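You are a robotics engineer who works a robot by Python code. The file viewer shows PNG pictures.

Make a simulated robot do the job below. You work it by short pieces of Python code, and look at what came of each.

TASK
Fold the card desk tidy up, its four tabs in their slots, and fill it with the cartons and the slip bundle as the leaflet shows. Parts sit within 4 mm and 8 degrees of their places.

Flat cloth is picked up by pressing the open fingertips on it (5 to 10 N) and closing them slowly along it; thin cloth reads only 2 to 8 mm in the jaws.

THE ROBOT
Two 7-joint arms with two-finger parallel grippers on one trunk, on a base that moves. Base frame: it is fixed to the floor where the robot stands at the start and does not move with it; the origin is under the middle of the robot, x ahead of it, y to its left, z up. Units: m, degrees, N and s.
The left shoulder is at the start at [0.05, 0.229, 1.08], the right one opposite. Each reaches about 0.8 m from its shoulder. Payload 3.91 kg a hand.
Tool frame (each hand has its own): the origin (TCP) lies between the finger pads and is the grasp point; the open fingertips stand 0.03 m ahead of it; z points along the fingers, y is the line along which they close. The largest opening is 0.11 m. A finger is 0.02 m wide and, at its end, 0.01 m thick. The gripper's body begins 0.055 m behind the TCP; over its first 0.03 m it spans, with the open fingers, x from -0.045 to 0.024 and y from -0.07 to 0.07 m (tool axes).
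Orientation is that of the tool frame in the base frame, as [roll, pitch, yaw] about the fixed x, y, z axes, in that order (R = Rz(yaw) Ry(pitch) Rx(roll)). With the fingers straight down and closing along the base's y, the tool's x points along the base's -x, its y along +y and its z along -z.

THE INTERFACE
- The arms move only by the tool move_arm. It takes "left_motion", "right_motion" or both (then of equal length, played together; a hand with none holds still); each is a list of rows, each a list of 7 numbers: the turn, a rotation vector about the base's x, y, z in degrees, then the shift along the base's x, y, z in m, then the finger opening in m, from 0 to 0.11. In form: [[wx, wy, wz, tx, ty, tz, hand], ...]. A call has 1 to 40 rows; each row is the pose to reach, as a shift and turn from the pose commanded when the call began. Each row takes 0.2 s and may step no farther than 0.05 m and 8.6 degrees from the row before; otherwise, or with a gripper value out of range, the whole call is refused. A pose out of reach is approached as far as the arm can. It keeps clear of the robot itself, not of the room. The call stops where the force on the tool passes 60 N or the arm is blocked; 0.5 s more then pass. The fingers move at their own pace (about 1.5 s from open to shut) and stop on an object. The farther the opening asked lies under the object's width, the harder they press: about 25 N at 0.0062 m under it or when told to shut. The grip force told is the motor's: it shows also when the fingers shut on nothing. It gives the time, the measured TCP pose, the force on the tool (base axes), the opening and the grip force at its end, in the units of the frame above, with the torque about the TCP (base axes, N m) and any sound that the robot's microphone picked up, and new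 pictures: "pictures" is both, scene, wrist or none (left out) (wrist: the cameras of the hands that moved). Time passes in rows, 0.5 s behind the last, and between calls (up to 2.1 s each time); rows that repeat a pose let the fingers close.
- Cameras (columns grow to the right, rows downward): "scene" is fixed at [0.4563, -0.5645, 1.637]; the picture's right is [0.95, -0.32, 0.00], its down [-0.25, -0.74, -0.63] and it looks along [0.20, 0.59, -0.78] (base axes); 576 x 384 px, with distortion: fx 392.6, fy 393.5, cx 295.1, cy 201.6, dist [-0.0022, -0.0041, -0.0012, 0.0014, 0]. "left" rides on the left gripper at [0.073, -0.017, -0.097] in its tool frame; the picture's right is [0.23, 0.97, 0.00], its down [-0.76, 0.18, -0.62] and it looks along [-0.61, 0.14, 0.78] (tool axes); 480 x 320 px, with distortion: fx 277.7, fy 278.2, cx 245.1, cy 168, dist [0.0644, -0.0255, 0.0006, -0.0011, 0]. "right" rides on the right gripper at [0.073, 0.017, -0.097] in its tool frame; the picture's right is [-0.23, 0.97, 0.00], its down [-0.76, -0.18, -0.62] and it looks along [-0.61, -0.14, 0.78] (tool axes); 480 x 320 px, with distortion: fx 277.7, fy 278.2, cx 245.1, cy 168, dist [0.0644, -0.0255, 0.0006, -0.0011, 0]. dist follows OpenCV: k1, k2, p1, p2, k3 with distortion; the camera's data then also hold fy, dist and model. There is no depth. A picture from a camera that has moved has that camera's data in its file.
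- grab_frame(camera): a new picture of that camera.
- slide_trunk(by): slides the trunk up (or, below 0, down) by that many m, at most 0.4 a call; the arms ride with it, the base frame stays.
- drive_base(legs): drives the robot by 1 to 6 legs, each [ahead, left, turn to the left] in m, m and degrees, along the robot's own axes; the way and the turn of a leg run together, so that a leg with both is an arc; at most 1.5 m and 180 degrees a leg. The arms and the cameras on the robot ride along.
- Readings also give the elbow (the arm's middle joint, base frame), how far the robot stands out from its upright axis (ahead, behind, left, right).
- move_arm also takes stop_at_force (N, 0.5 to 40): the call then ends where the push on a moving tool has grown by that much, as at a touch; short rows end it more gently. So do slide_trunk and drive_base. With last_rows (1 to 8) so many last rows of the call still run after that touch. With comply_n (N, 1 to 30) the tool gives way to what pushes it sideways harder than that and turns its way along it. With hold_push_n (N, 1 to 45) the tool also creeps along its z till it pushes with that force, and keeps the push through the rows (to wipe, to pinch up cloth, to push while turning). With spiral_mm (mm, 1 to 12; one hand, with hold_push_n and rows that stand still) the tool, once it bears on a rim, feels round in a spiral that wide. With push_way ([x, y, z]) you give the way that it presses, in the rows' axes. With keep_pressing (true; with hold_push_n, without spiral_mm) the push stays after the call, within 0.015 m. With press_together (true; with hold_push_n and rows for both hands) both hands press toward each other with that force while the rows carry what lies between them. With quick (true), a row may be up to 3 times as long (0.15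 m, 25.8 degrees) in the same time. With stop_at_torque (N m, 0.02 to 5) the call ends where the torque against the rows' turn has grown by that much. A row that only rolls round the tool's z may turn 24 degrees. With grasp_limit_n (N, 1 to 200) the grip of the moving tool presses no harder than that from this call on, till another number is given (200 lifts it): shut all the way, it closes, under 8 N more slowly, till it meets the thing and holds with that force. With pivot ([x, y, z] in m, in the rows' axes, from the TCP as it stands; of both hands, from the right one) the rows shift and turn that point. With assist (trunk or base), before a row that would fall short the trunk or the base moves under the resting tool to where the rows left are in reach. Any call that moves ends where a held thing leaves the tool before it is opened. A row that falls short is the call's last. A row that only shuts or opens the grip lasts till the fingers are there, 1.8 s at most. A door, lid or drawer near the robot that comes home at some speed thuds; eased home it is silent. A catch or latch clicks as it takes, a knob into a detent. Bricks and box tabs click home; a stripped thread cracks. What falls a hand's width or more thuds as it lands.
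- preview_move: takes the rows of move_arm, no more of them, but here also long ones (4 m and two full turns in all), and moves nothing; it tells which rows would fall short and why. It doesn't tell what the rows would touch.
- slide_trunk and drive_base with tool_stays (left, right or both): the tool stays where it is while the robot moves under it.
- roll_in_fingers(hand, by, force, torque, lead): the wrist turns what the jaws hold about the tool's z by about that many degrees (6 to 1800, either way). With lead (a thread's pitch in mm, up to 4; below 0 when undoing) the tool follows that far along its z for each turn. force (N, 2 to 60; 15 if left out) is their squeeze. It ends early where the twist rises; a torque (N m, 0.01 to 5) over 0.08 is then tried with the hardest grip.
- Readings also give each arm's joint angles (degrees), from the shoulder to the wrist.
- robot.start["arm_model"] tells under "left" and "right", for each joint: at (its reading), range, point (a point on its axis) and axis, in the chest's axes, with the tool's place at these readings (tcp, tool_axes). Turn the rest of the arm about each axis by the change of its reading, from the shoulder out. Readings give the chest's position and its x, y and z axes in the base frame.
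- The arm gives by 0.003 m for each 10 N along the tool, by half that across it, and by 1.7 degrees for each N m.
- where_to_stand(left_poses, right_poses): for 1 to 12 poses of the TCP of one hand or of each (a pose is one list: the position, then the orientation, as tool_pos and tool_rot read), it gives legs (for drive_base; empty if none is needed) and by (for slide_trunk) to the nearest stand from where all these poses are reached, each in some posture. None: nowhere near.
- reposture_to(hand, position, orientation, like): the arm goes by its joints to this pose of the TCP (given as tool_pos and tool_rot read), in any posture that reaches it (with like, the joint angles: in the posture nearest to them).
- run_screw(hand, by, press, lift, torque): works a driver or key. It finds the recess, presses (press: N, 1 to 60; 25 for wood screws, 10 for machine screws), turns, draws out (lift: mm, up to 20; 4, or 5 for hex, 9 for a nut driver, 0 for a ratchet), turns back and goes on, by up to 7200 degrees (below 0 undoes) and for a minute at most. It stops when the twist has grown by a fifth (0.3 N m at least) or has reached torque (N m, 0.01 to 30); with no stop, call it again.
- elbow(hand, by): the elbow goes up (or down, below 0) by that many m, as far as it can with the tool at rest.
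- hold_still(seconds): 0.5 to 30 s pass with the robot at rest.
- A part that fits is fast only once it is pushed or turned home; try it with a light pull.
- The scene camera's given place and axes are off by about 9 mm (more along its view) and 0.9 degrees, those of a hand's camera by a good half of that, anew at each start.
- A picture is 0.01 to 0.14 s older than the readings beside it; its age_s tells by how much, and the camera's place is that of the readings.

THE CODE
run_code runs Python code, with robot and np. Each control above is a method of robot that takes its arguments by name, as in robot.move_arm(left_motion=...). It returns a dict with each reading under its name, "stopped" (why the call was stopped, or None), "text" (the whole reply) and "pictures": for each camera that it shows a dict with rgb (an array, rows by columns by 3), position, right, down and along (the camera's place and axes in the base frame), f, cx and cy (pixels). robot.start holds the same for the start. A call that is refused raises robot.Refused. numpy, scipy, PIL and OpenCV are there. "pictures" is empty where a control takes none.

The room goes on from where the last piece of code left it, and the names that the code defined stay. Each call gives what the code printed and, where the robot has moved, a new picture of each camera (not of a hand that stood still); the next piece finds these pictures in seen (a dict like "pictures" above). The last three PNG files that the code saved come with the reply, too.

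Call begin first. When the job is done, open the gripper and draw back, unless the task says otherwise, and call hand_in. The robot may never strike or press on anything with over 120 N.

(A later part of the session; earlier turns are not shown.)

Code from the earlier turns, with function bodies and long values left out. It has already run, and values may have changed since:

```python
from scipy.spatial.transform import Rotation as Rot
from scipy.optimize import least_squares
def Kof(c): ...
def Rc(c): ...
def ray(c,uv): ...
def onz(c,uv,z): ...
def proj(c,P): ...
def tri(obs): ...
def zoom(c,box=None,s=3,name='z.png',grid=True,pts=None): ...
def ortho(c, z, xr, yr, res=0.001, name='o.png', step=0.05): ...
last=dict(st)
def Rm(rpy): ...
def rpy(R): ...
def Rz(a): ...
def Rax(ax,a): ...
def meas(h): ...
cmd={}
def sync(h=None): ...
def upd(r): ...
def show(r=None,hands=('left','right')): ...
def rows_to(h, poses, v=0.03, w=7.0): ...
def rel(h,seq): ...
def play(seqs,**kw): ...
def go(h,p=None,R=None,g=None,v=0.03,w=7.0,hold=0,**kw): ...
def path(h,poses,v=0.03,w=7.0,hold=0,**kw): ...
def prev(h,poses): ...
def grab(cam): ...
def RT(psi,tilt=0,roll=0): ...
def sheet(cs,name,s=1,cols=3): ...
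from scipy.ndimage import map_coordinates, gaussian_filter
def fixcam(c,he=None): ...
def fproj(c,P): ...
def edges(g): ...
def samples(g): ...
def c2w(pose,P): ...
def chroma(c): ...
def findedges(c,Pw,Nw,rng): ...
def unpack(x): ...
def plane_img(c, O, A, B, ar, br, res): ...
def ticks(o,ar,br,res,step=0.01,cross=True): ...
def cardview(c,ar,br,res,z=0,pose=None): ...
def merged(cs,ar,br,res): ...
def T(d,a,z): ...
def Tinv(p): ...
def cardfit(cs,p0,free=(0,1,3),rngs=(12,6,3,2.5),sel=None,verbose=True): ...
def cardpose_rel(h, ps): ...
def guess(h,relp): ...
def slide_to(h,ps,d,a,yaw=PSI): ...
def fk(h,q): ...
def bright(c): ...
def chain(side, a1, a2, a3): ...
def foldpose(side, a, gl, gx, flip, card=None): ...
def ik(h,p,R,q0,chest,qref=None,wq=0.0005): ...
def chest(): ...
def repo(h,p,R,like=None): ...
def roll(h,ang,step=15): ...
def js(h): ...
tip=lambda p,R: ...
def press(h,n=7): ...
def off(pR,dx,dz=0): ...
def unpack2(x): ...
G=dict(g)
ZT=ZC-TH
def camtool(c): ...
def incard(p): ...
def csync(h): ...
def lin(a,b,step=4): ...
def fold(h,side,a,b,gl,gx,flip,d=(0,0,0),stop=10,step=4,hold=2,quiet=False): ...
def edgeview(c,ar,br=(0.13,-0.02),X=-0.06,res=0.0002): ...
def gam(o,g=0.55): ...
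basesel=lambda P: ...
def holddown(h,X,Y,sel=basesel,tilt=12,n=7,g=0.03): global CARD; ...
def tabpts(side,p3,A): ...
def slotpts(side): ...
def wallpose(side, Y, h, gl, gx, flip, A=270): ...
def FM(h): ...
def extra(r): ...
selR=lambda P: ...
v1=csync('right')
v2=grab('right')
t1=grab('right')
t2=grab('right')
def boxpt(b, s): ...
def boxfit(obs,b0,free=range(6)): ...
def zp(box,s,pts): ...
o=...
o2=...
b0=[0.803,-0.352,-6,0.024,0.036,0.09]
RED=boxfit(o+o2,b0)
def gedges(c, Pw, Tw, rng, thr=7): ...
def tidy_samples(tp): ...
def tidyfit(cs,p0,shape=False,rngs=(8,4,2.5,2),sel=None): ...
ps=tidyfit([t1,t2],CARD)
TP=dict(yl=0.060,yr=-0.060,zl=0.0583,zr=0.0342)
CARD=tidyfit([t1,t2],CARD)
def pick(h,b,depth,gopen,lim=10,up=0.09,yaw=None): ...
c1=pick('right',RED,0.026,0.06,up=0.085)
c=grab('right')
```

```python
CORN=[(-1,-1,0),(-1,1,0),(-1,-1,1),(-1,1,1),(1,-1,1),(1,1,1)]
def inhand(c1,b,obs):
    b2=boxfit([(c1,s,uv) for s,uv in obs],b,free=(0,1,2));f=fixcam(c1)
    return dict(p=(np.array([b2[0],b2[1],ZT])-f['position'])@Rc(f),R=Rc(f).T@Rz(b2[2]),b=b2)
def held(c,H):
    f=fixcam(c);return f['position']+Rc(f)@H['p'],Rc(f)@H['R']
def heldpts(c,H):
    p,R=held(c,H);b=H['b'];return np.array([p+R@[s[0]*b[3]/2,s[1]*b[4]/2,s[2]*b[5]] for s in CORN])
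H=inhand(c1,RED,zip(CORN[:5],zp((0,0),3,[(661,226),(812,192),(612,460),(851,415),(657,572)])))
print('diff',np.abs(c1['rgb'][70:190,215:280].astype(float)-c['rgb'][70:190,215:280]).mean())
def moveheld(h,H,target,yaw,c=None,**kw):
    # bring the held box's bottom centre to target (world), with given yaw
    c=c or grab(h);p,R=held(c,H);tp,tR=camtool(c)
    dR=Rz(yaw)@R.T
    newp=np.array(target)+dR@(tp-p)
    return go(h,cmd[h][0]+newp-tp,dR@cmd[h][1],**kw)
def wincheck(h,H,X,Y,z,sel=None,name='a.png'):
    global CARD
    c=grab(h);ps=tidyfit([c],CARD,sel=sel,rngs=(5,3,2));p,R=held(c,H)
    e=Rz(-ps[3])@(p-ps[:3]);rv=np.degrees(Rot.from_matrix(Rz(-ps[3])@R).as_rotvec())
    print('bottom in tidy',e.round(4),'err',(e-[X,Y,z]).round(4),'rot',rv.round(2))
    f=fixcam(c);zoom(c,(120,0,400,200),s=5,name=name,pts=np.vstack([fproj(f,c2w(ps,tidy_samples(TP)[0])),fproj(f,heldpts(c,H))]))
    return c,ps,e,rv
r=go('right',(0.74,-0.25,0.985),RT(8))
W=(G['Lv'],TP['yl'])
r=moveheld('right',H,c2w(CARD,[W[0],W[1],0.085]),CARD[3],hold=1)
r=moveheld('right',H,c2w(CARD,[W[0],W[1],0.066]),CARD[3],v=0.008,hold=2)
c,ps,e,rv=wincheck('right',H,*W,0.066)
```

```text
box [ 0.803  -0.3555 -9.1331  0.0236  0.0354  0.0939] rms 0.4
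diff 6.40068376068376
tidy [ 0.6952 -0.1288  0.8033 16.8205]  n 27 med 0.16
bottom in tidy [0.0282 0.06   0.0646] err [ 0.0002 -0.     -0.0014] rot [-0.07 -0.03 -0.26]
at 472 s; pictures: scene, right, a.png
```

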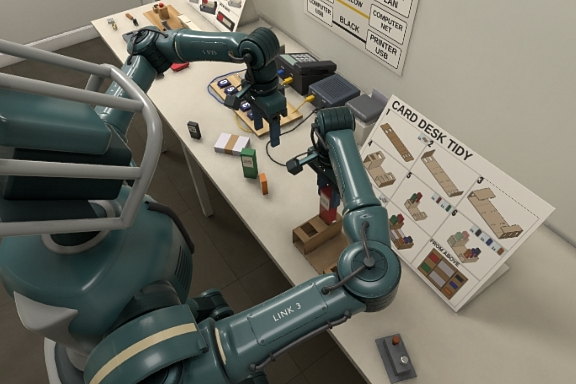

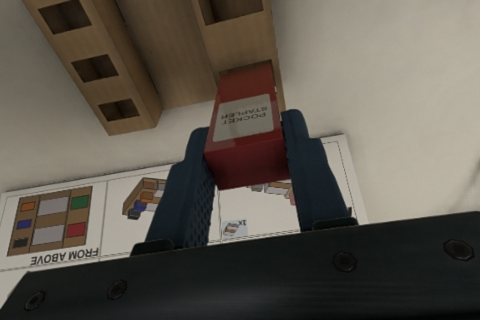

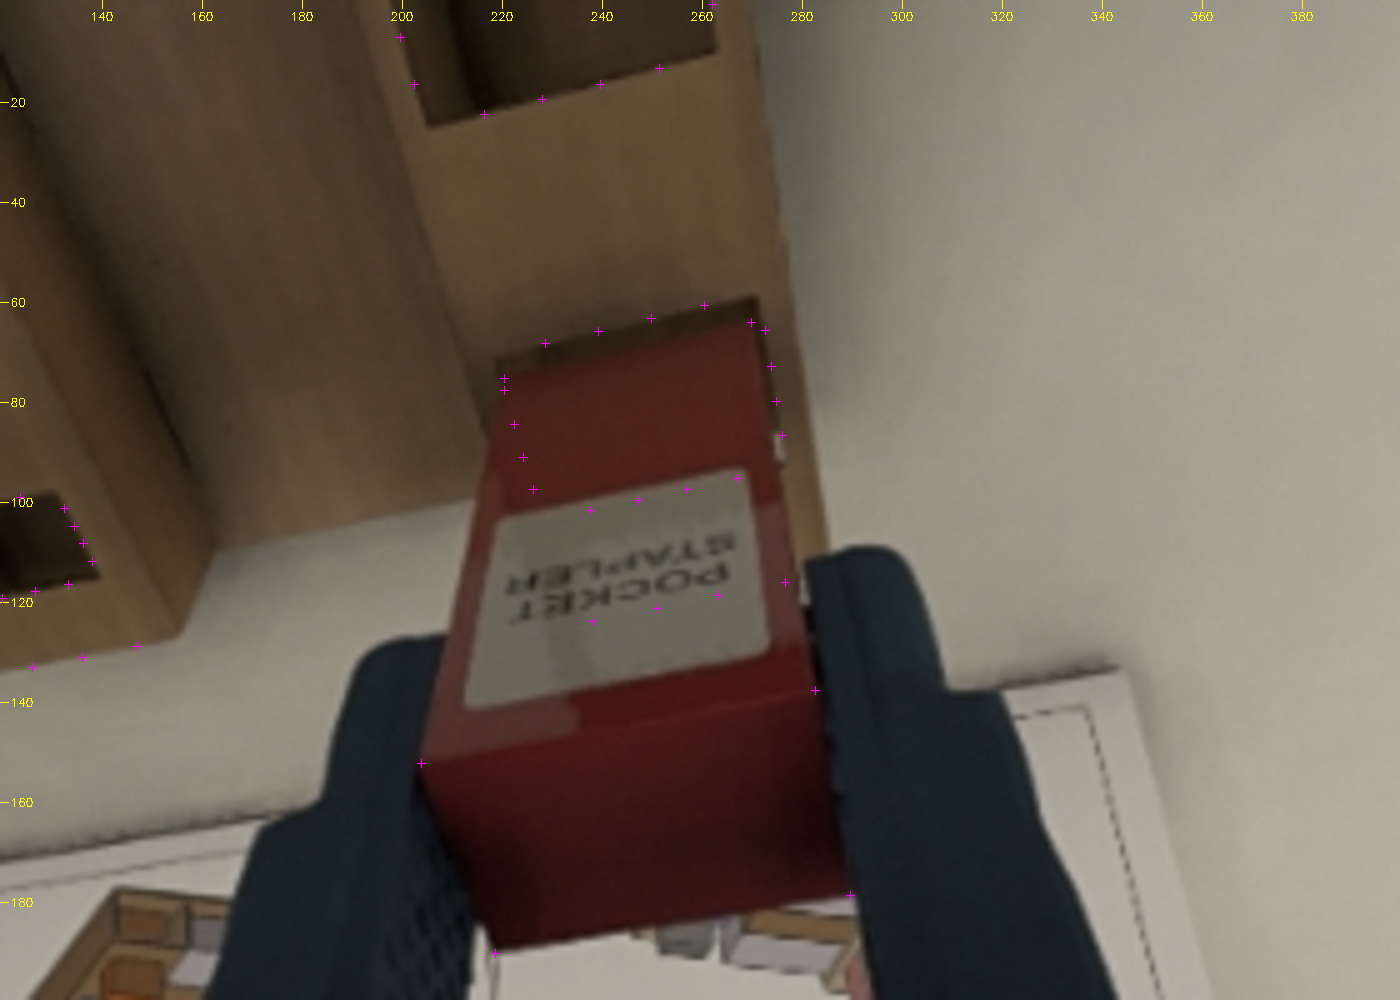

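```python
p0=cmd['right'][0].copy()
r=go('right',p0-[0,0,0.014],v=0.0015,stop_at_force=2.5,hold=1);print(*FM('right'),extra(r))
c,ps,e,rv=wincheck('right',H,*W,0.05,sel=lambda P:P[:,1]<0)
if not r['stopped']:
    r=go('right',p0-[0,0,0.058],v=0.003,stop_at_force=2.5);print(*FM('right'),extra(r))
if not r['stopped']:
    r=go('right',p0-[0,0,0.070],v=0.001,stop_at_force=2.5);print(*FM('right'),extra(r),meas('right')[0]-p0)
c=grab('right');print(incard(held(c,H)[0]));zoom(c,s=3,name='b.png')
```

```text
F [ 0.2  0.3 -0.8] M [0.02 0.02 0.02] []
tidy [ 0.6936 -0.1271  0.8033 16.7404]  n 28 med 0.22
bottom in tidy [0.0284 0.0599 0.0511] err [ 0.0005 -0.0001  0.0011] rot [-0.05  0.03 -0.21]
F [ 0.1  0.6 -0.7] M [ 0.    0.   -0.04] []
F [0.5 0.1 0.1] M [0.   0.01 0.  ] ["stopped in row 10 (right hand): the force on the tool changed by as much as was asked; the commanded pose now lies on the row's line, as far along as the tool got"] [-0.0011 -0.0019 -0.0645]
[0.0278 0.0607 0.0003]
at 480 s; pictures: scene, right, a.png, b.png
```

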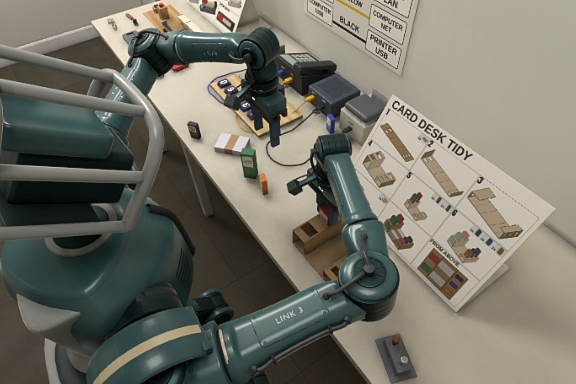

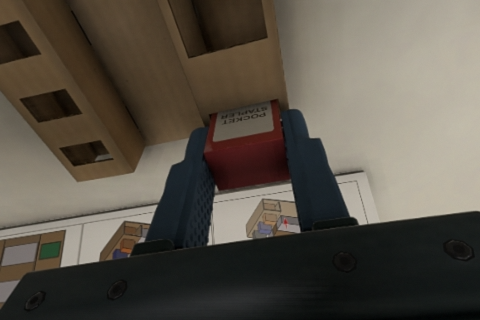

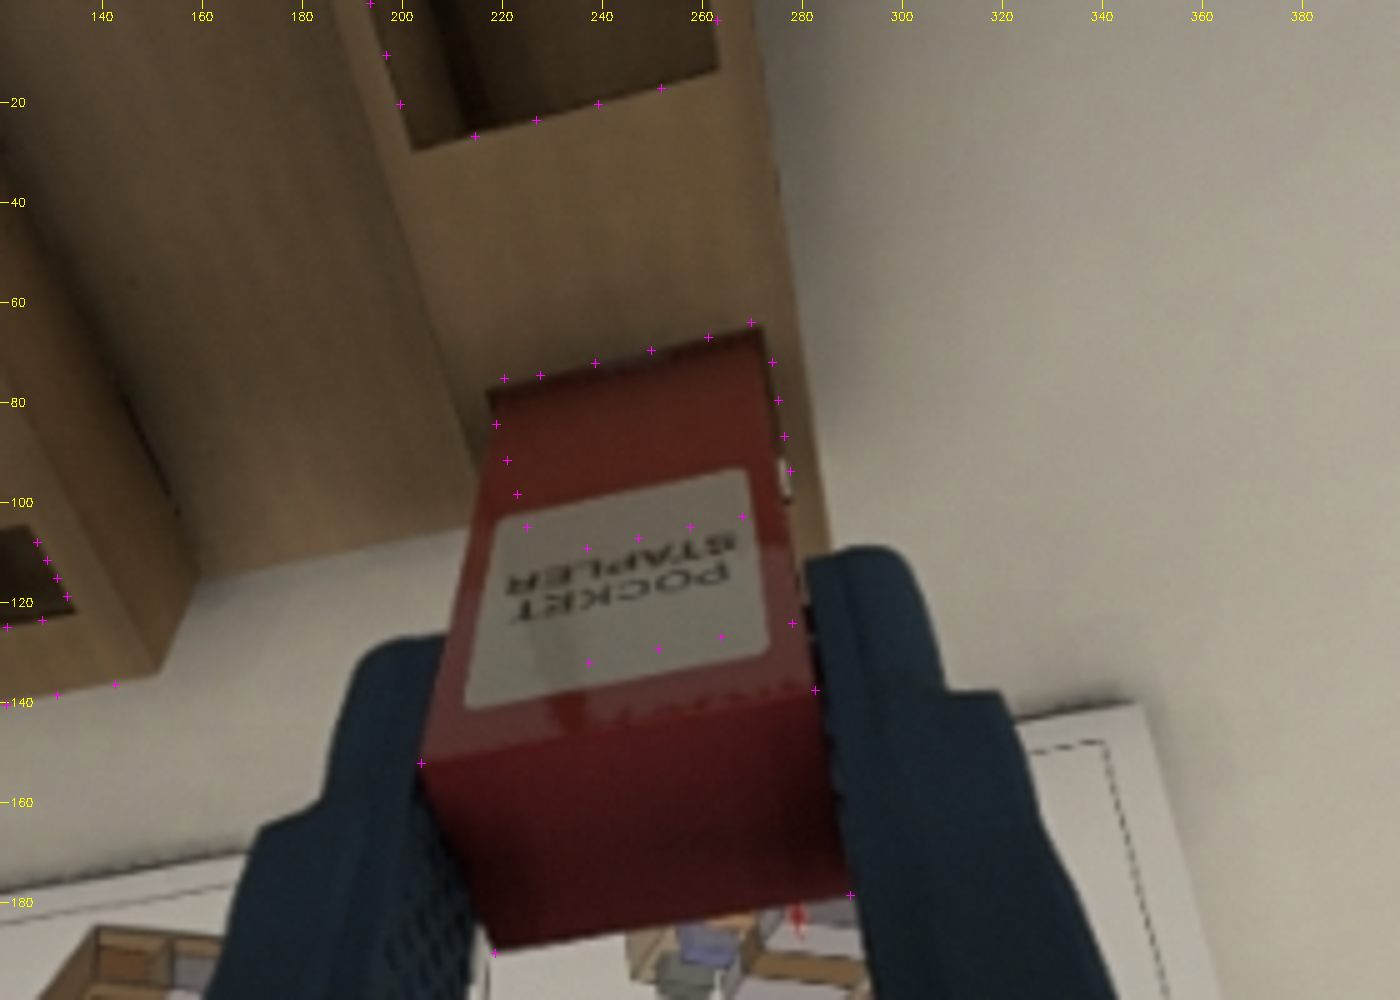

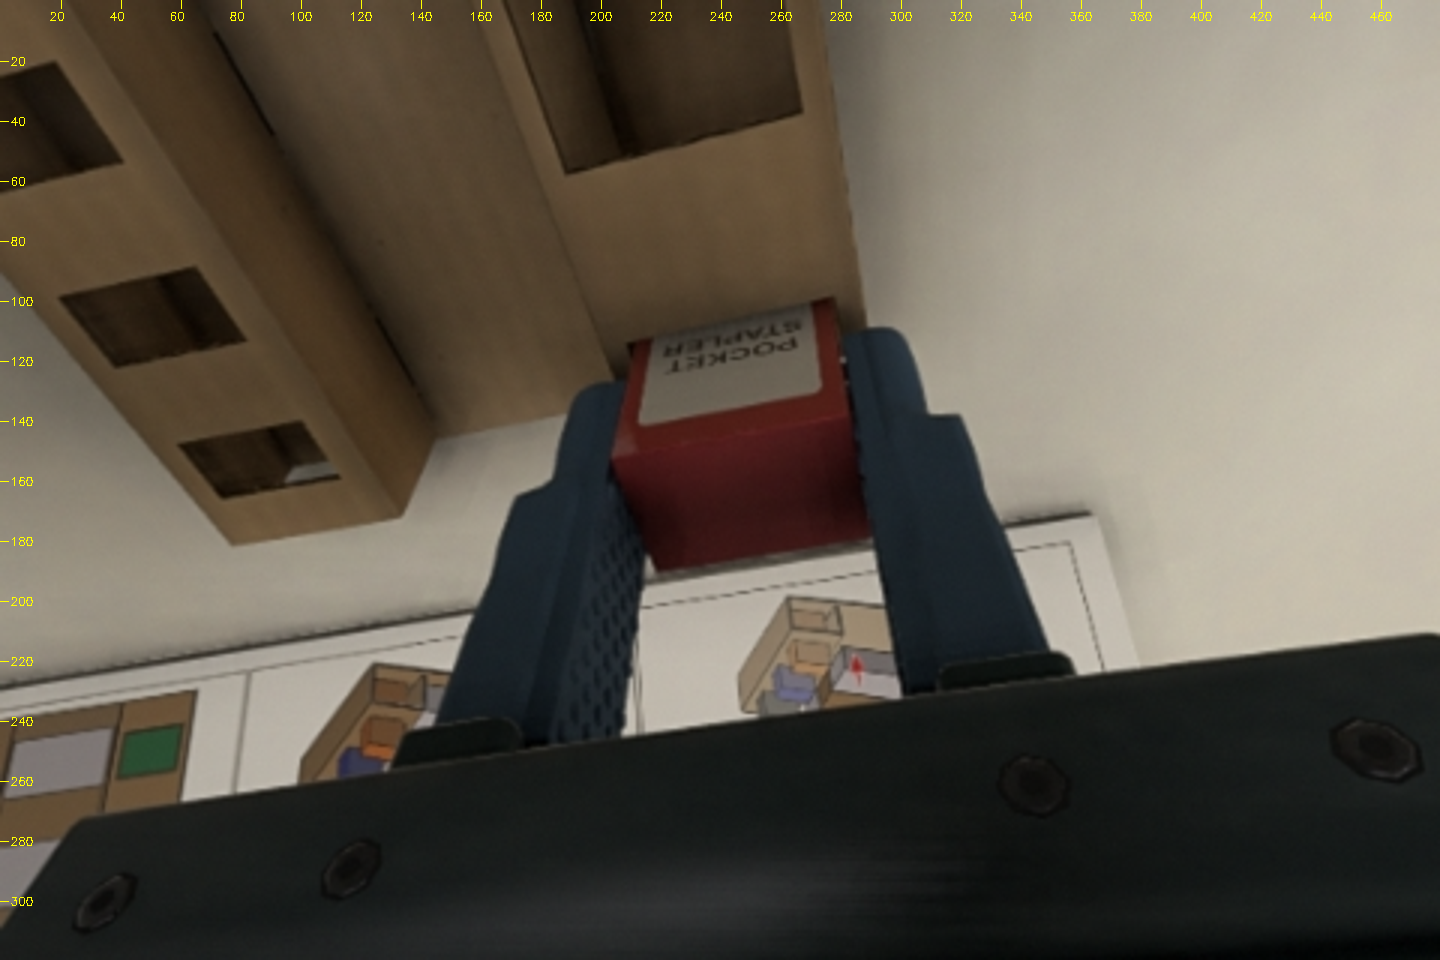

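```python
def release(h,g,up=0.07):
    r=go(h,g=g,hold=3);p,R=cmd[h];r=go(h,p+[0,0,0.035],v=0.008,stop_at_force=3);print(extra(r));r=go(h,p+[0,0,up],v=0.02,hold=1)
release('right',0.05)
c=grab('right')
r=go('right',(0.62,-0.36,1.02),RT(12));js('right')
r=go('left',(0.555,0.155,0.97),RT(-8,0),g=0.09,hold=1);v1=csync('left');js('left')
r=go('left',(0.56,0.175,0.965),RT(40,0),hold=1);v2=grab('left');js('left')
zoom(v1,(100,0,380,200),s=5,name='a.png');zoom(v2,(100,0,380,200),s=5,name='b.png')
```

```text
[]
right [108.6, 67.9, -82.6, 124.2, -69.9, 106.1, -120.7] [0.5112, -0.6279, 1.1197] chest z 1.0733
left [99.7, 60.4, -84.2, 119.0, -78.9, 100.1, -140.3] [0.3402, 0.3598, 1.1034] chest z 1.0733
left [97.7, 62.7, -84.9, 117.1, -81.2, 98.7, -96.7] [0.3315, 0.3639, 1.102] chest z 1.0793
at 491 s; pictures: scene, right, left, a.png, b.png
```

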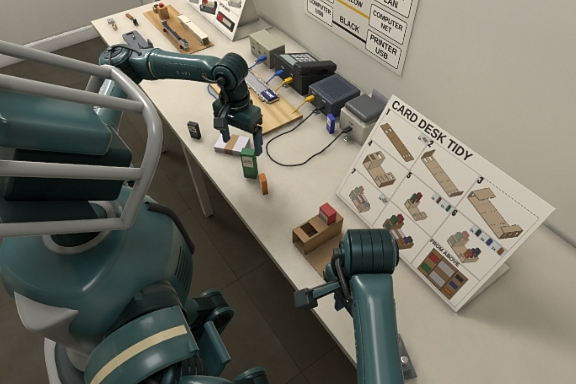

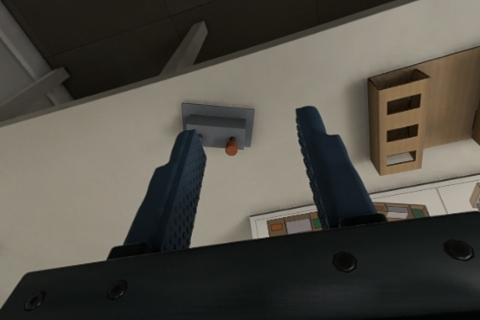

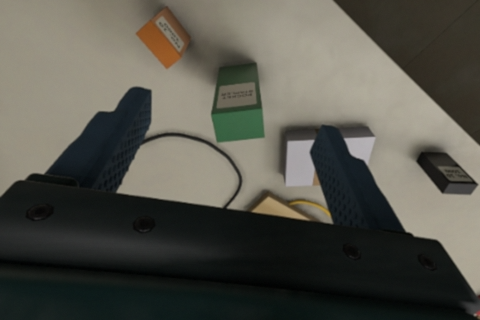

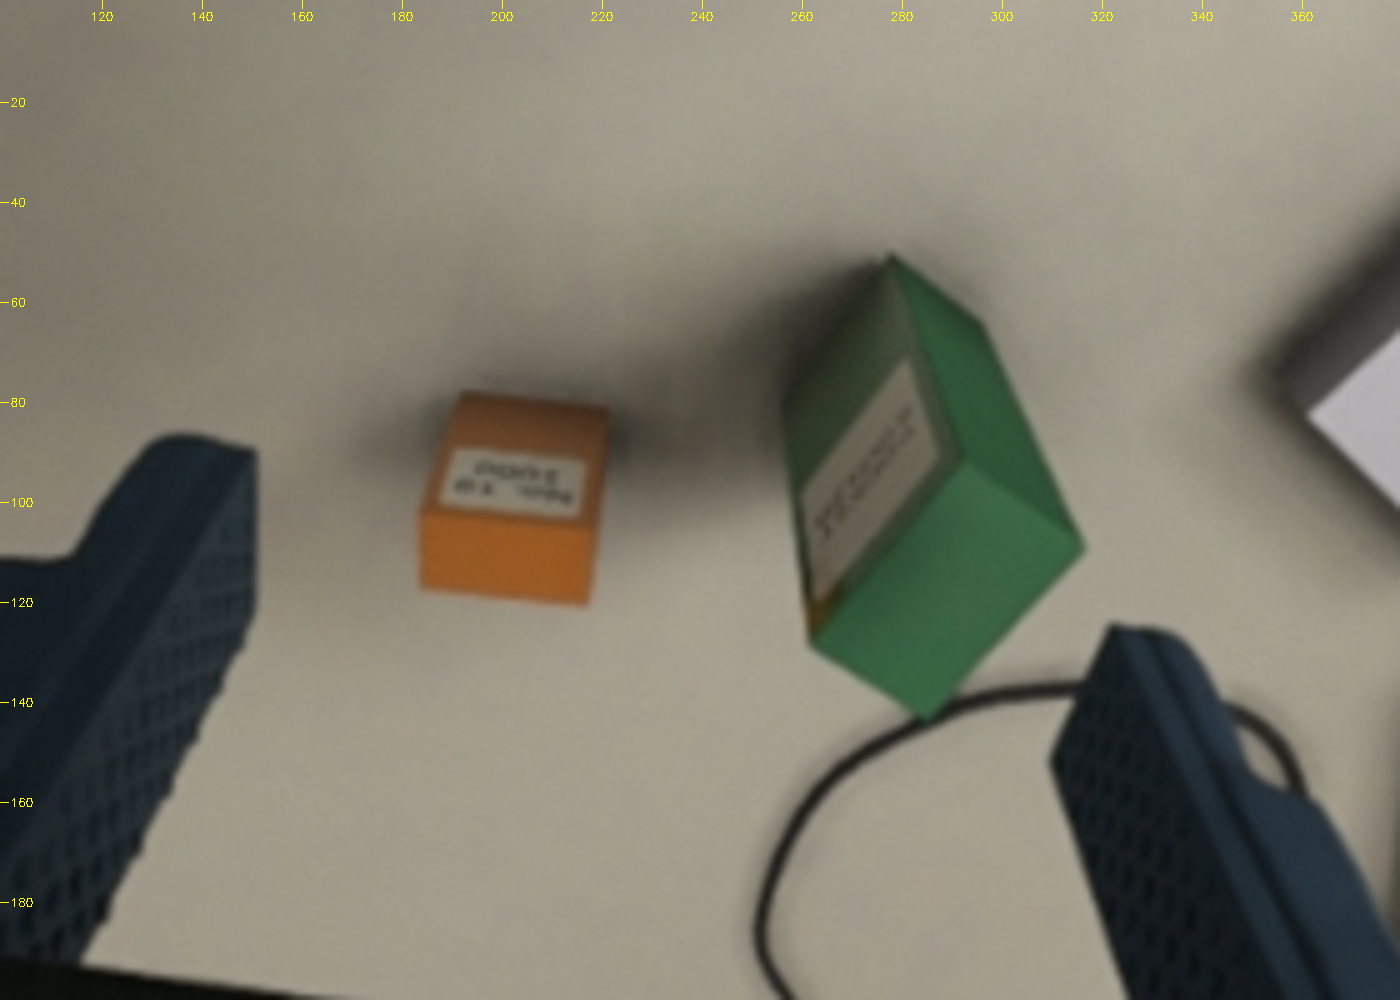

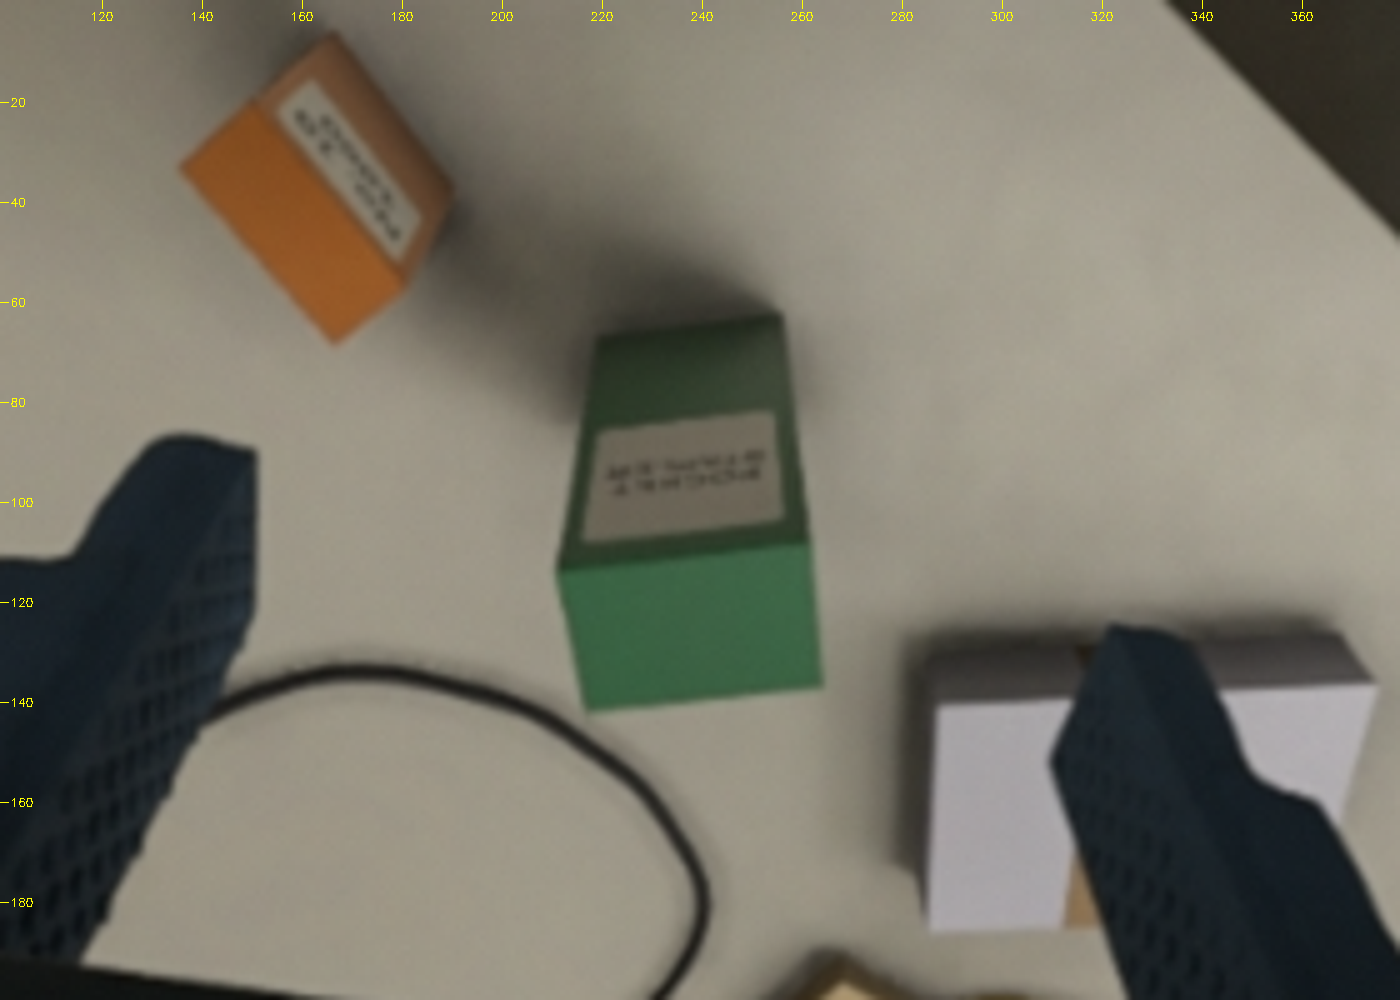

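```python
def ob(c,codes,box,s,pts): return [(c,k,uv) for k,uv in zip(codes,zp(box,s,pts))]
B=(100,0)
o1=ob(v1,[(-1,-1,0),(-1,1,0),(1,1,0),(1,1,1),(1,-1,1),(-1,-1,1),(-1,1,1)],B,5,[(781,404),(891,250),(982,322),(1087,548),(928,722),(808,644),(966,458)])
o2=ob(v2,CORN,B,5,[(597,337),(782,313),(556,569),(809,540),(585,712),(824,686)])
b0=[0.576,0.195,58,0.0236,0.0354,0.094]
boxfit(o1,b0);boxfit(o2,b0);GREEN=boxfit(o1+o2,b0)
o1=ob(v1,CORN,B,5,[(461,390),(611,408),(419,508),(598,528),(419,589),(589,606)])
o2=ob(v2,CORN,B,5,[(333,30),(457,192),(255,100),(404,288),(178,166),(334,347)])
b0=[0.595,0.127,0,0.014,0.029,0.054]
boxfit(o1,b0);boxfit(o2,b0);ORANGE=boxfit(o1+o2,b0)
c1=pick('left',GREEN,0.026,0.058,up=0.085)
zoom(c1,(140,20,380,220),s=5,name='a.png')
```

```text
box [ 0.5756  0.1948 59.9407  0.0235  0.0357  0.0949] rms 0.31
box [ 0.5748  0.1943 59.9533  0.0238  0.0357  0.0938] rms 0.18
box [ 0.5752  0.1945 59.834   0.0238  0.0357  0.0942] rms 0.64
box [ 0.5962  0.1258 -2.3995  0.0155  0.0304  0.0535] rms 0.18
box [ 0.5948  0.1254 -2.522   0.015   0.0299  0.0534] rms 0.21
box [ 0.5952  0.1256 -2.5226  0.0151  0.0301  0.0538] rms 0.6
left [0.5748 0.1935 0.8996] [-179.9   -0.2 -120.3] F [0.7, 0.0, 0.2] M [0.01, 0.04, 0.01] w 0.0 g 13.1
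  t 498.6 stopped None ["left joints allow a turn about the tool's z of: [90.0, -250.0]"]
left [0.574  0.1929 0.9834] [-179.9   -0.2 -120.3] F [0.4, 0.3, 0.5] M [-0.05, -0.01, -0.02] w 0.0 g 11.6
  t 500.8 stopped None ["left joints allow a turn about the tool's z of: [90.0, -250.0]"]
at 501 s; pictures: scene, left, a.png
```

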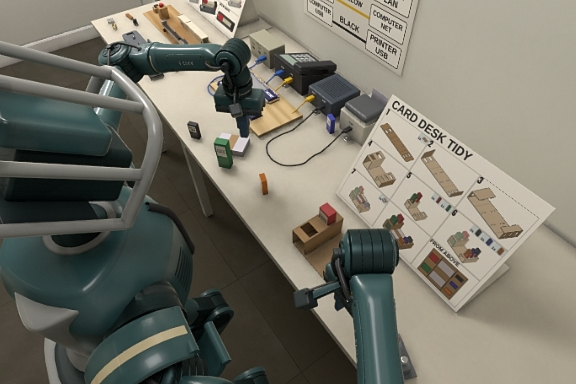

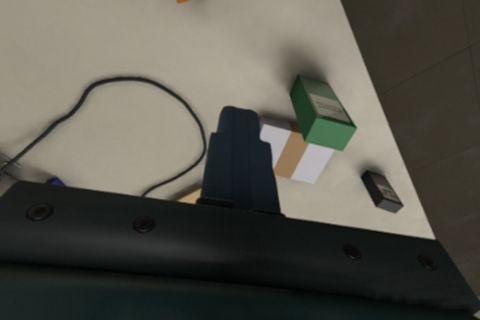

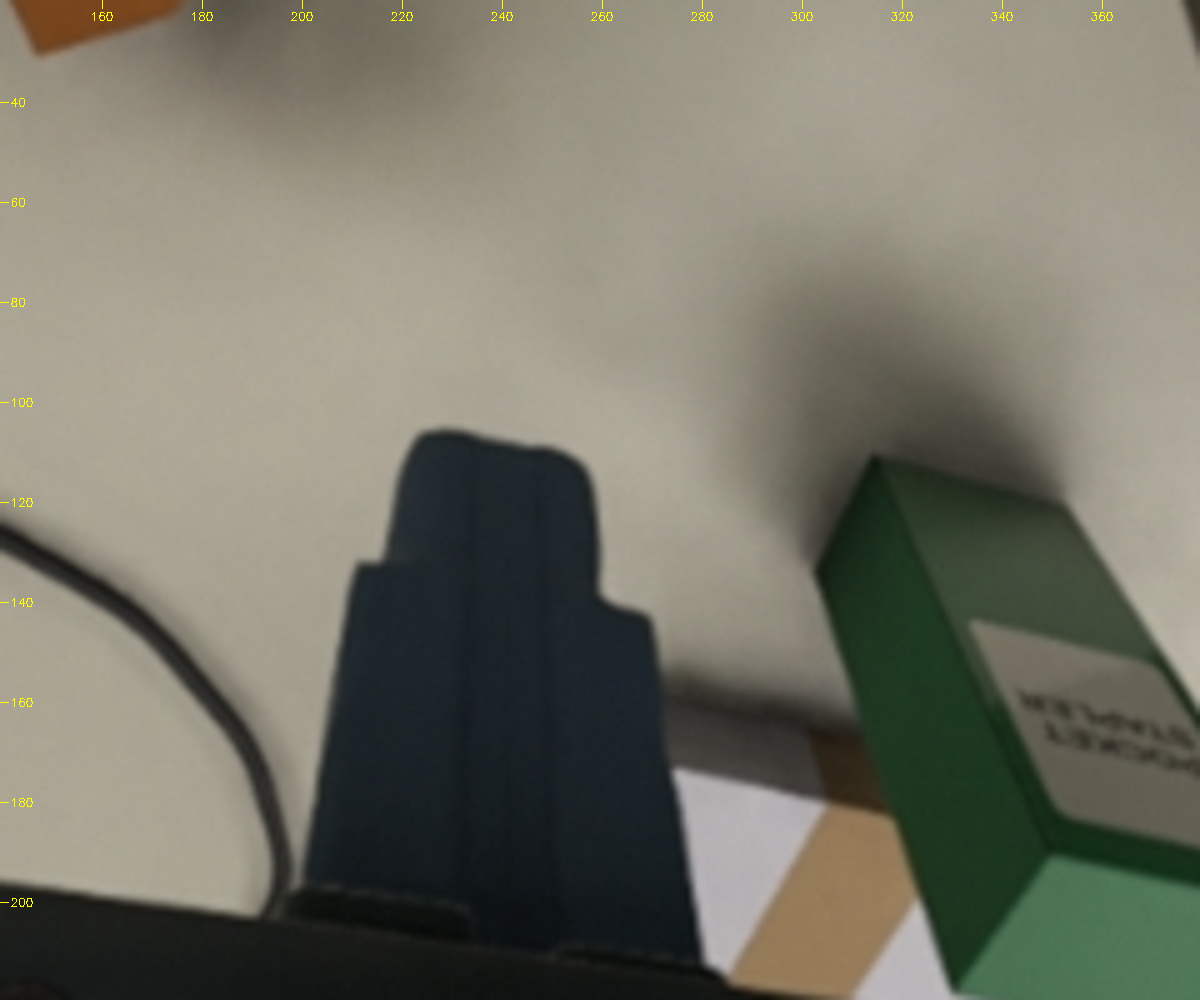

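```python
print(onz(fixcam(c1),zp((140,20),5,[(876,455),(1063,503),(817,570)]),ZT))
r=go('left',(0.515,0.215,0.975),RT(45,0),g=0.09,hold=3);v1=csync('left');js('left');print(extra(r))
zoom(v1,(100,0,380,200),s=5,name='a.png',pts=fproj(fixcam(v1),np.array([boxpt(ORANGE,s) for s in CORN])))
```

```text
[[0.5244 0.2379 0.8007]
 [0.4964 0.256  0.8007]
 [0.5371 0.2563 0.8007]]
left [99.1, 74.0, -82.6, 122.5, -79.2, 102.1, -97.2] [0.2736, 0.3787, 1.0998] chest z 1.0797
[]
at 502 s; pictures: scene, left, a.png
```

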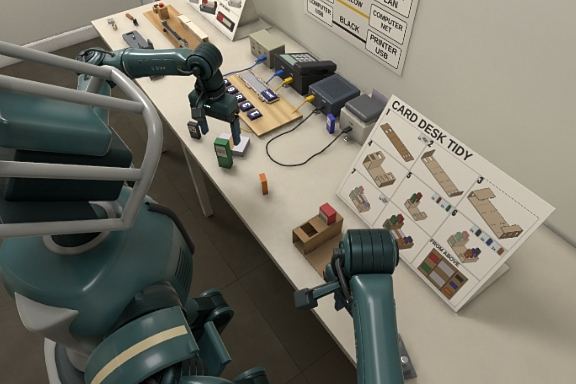

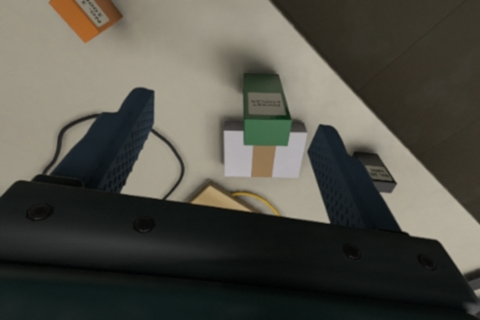

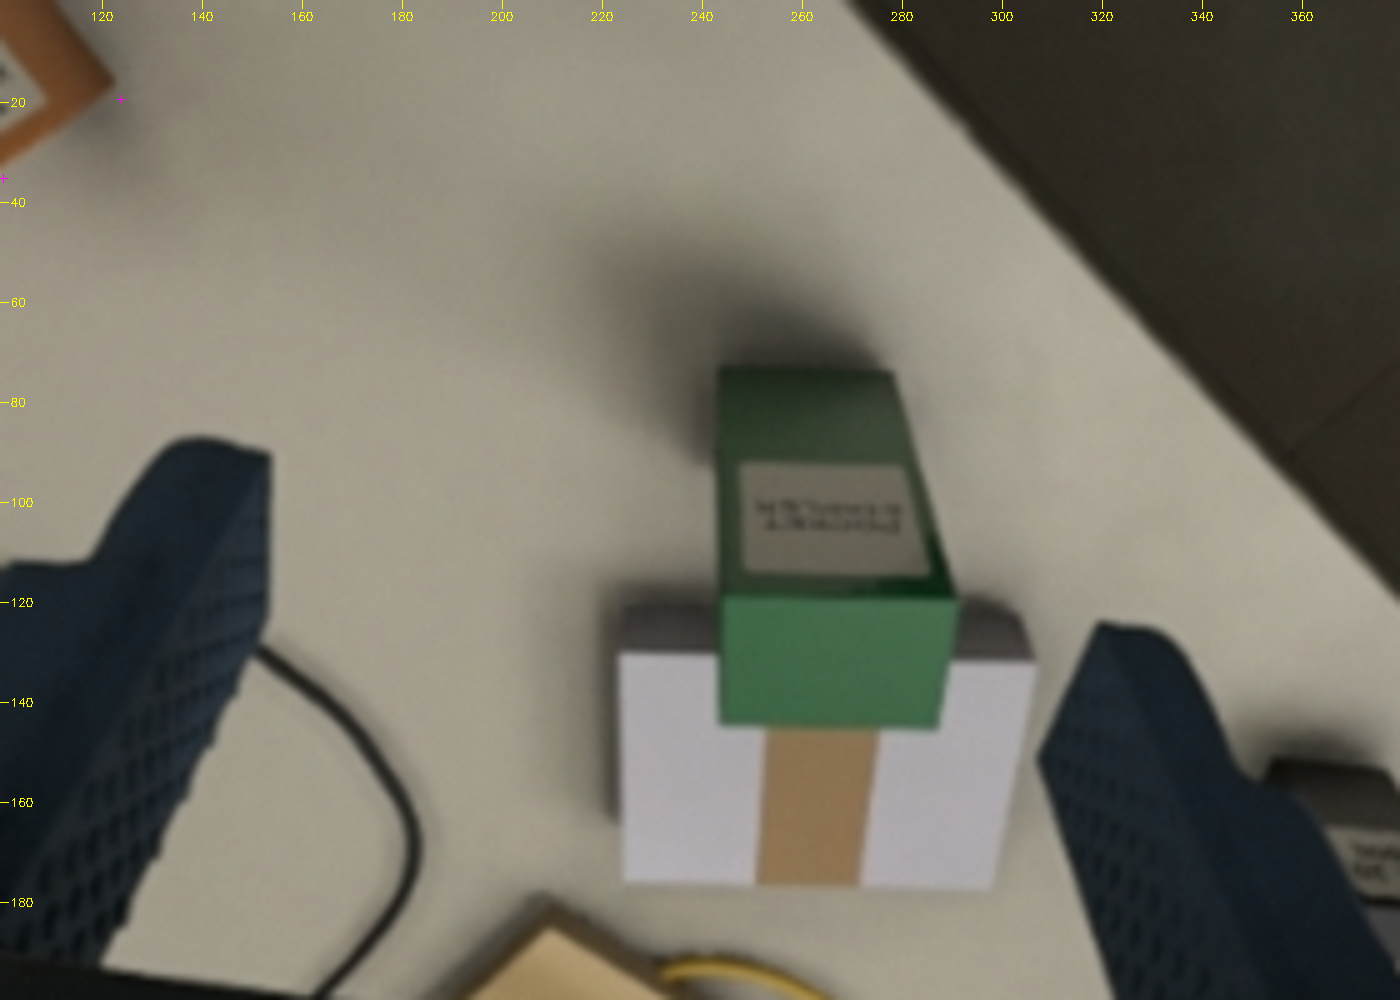

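```python
o1=ob(v1,CORN,B,5,[(719,365),(893,371),(720,596),(959,597),(719,724),(938,731)])
GREEN=boxfit(o1,[0.517,0.257,58,0.0237,0.0356,0.094],free=(0,1,2))
def overlay(c,b,name,box=(140,20,380,220)): zoom(c,box,s=5,name=name,pts=fproj(fixcam(c),np.array([boxpt(b,s) for s in CORN])))
def hover(h,b,depth,gopen,above=0.045,name='a.png'):
    R=RT(b[2]);p=np.array([b[0],b[1],ZT+b[5]-depth+0.03])
    r=go(h,p+[0,0,above],R,g=gopen,hold=2,v=0.02);c=csync(h);overlay(c,b,name);print(extra(r));return c
c=hover('left',GREEN,0.026,0.064)
```

```text
box [ 0.515   0.2566 56.4251  0.0237  0.0356  0.094 ] rms 0.28
[]
at 504 s; pictures: scene, left, a.png
```

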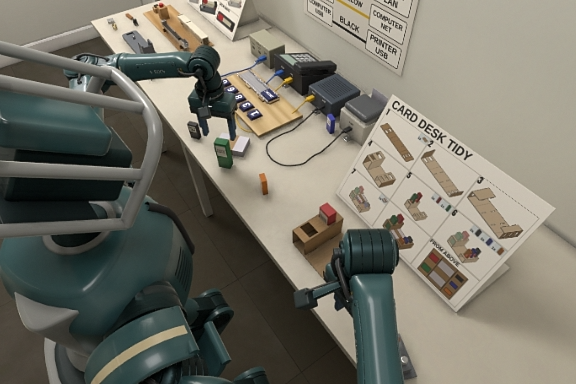

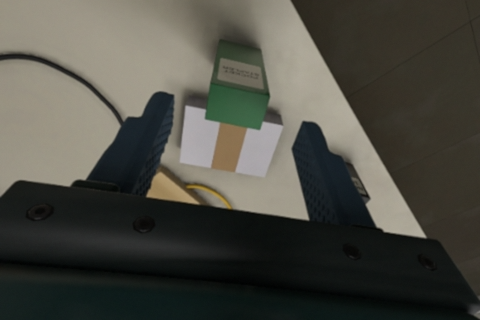

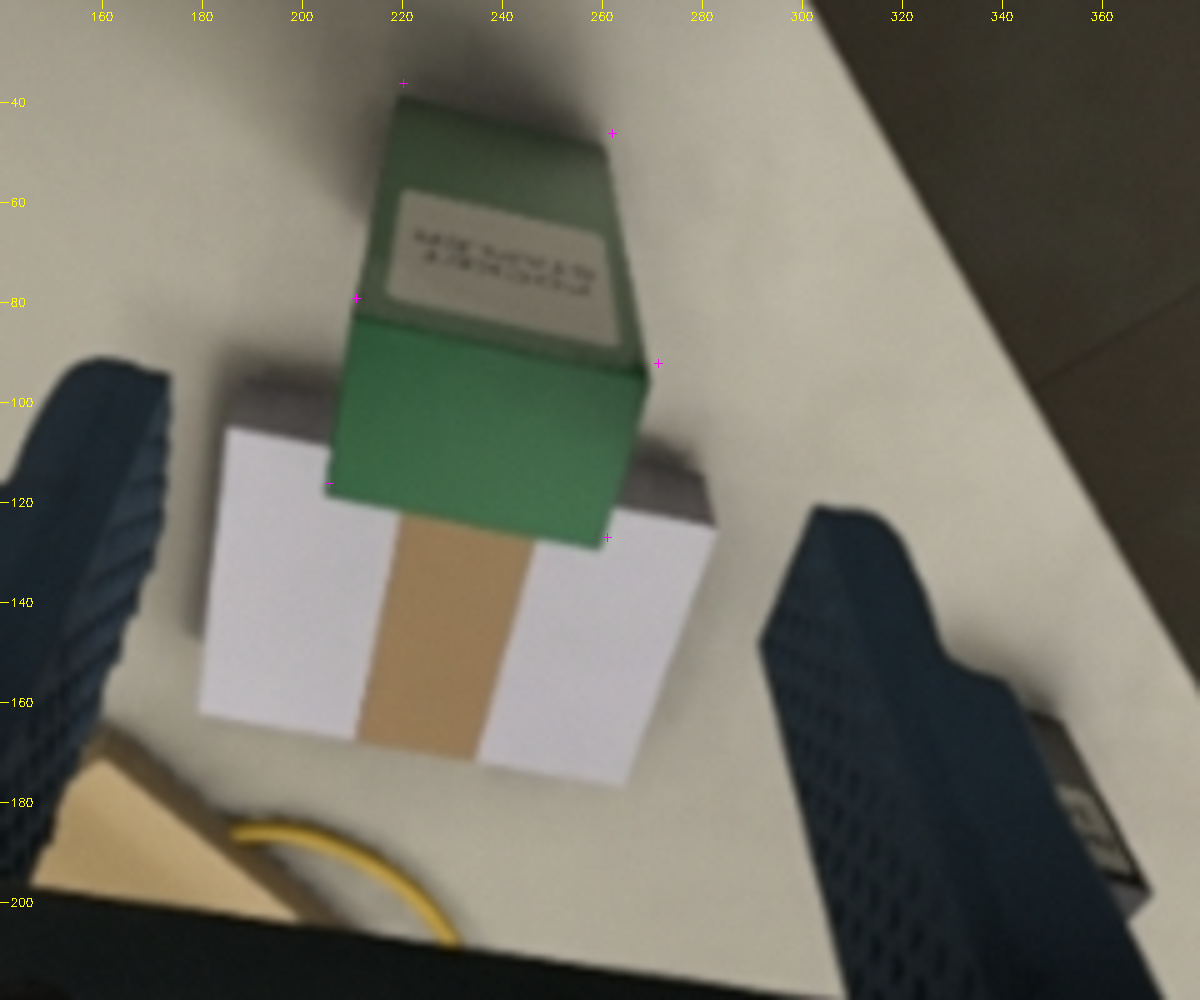

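```python
B2=(140,20)
GREEN=boxfit(ob(c,CORN,B2,5,[(398,96),(606,146),(354,316),(650,375),(324,495),(602,550)]),GREEN,free=(0,1,2))
def colmask(c,b,col):
    uv=fproj(fixcam(c),np.array([b[0],b[1],ZT+b[5]]))[0];u,v=int(uv[0]),int(uv[1])
    return c['rgb'][v-3:v+4,u-3:u+4].reshape(-1,3).mean(0).round()
def descend(h,b,depth,name='a.png'):
    R=RT(b[2]);p=np.array([b[0],b[1],ZT+b[5]-depth+0.03])
    r=go(h,[p[0],p[1],cmd[h][0][2]],R)
    r=go(h,p,R,v=0.005,stop_at_force=3,hold=1);c=grab(h);overlay(c,b,name);print(extra(r),'top colour',colmask(c,b,0));return c
def gripup(h,lim=10,up=0.085,wmin=0.008):
    p,R=cmd[h]
    r=go(h,g=0.0,hold=5,grasp_limit_n=lim);show(hands=[h]);c1=grab(h)
    if last[h+'_gripper_width']<wmin: print('nothing held');return c1
    r=go(h,p+[0,0,0.01],R,v=0.004);r=go(h,p+[0,0,up],R,v=0.02,hold=1);show(hands=[h]);return c1
c=descend('left',GREEN,0.026)
col=colmask(c,GREEN,0)
if col[1]>col[0]+15:
    c1=gripup('left');zoom(c1,(140,20,380,220),s=5,name='b.png')
```

```text
box [ 0.5164  0.258  56.5796  0.0237  0.0356  0.094 ] rms 0.34
[] top colour [41. 71. 47.]
left [0.5162 0.2575 0.8988] [ 180.     0.1 -123.3] F [0.0, -0.3, 0.3] M [0.0, -0.02, -0.03] w 0.0359 g 8.9
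  t 509.2 stopped None ["left joints allow a turn about the tool's z of: [70.0, -260.0]"]
left [0.5155 0.2572 0.985 ] [ 180.     0.1 -123.3] F [0.7, 0.6, 0.0] M [0.01, -0.01, 0.0] w 0.0359 g 9.0
  t 511.6 stopped None ["left joints allow a turn about the tool's z of: [70.0, -260.0]"]
at 512 s; pictures: scene, left, a.png, b.png
```

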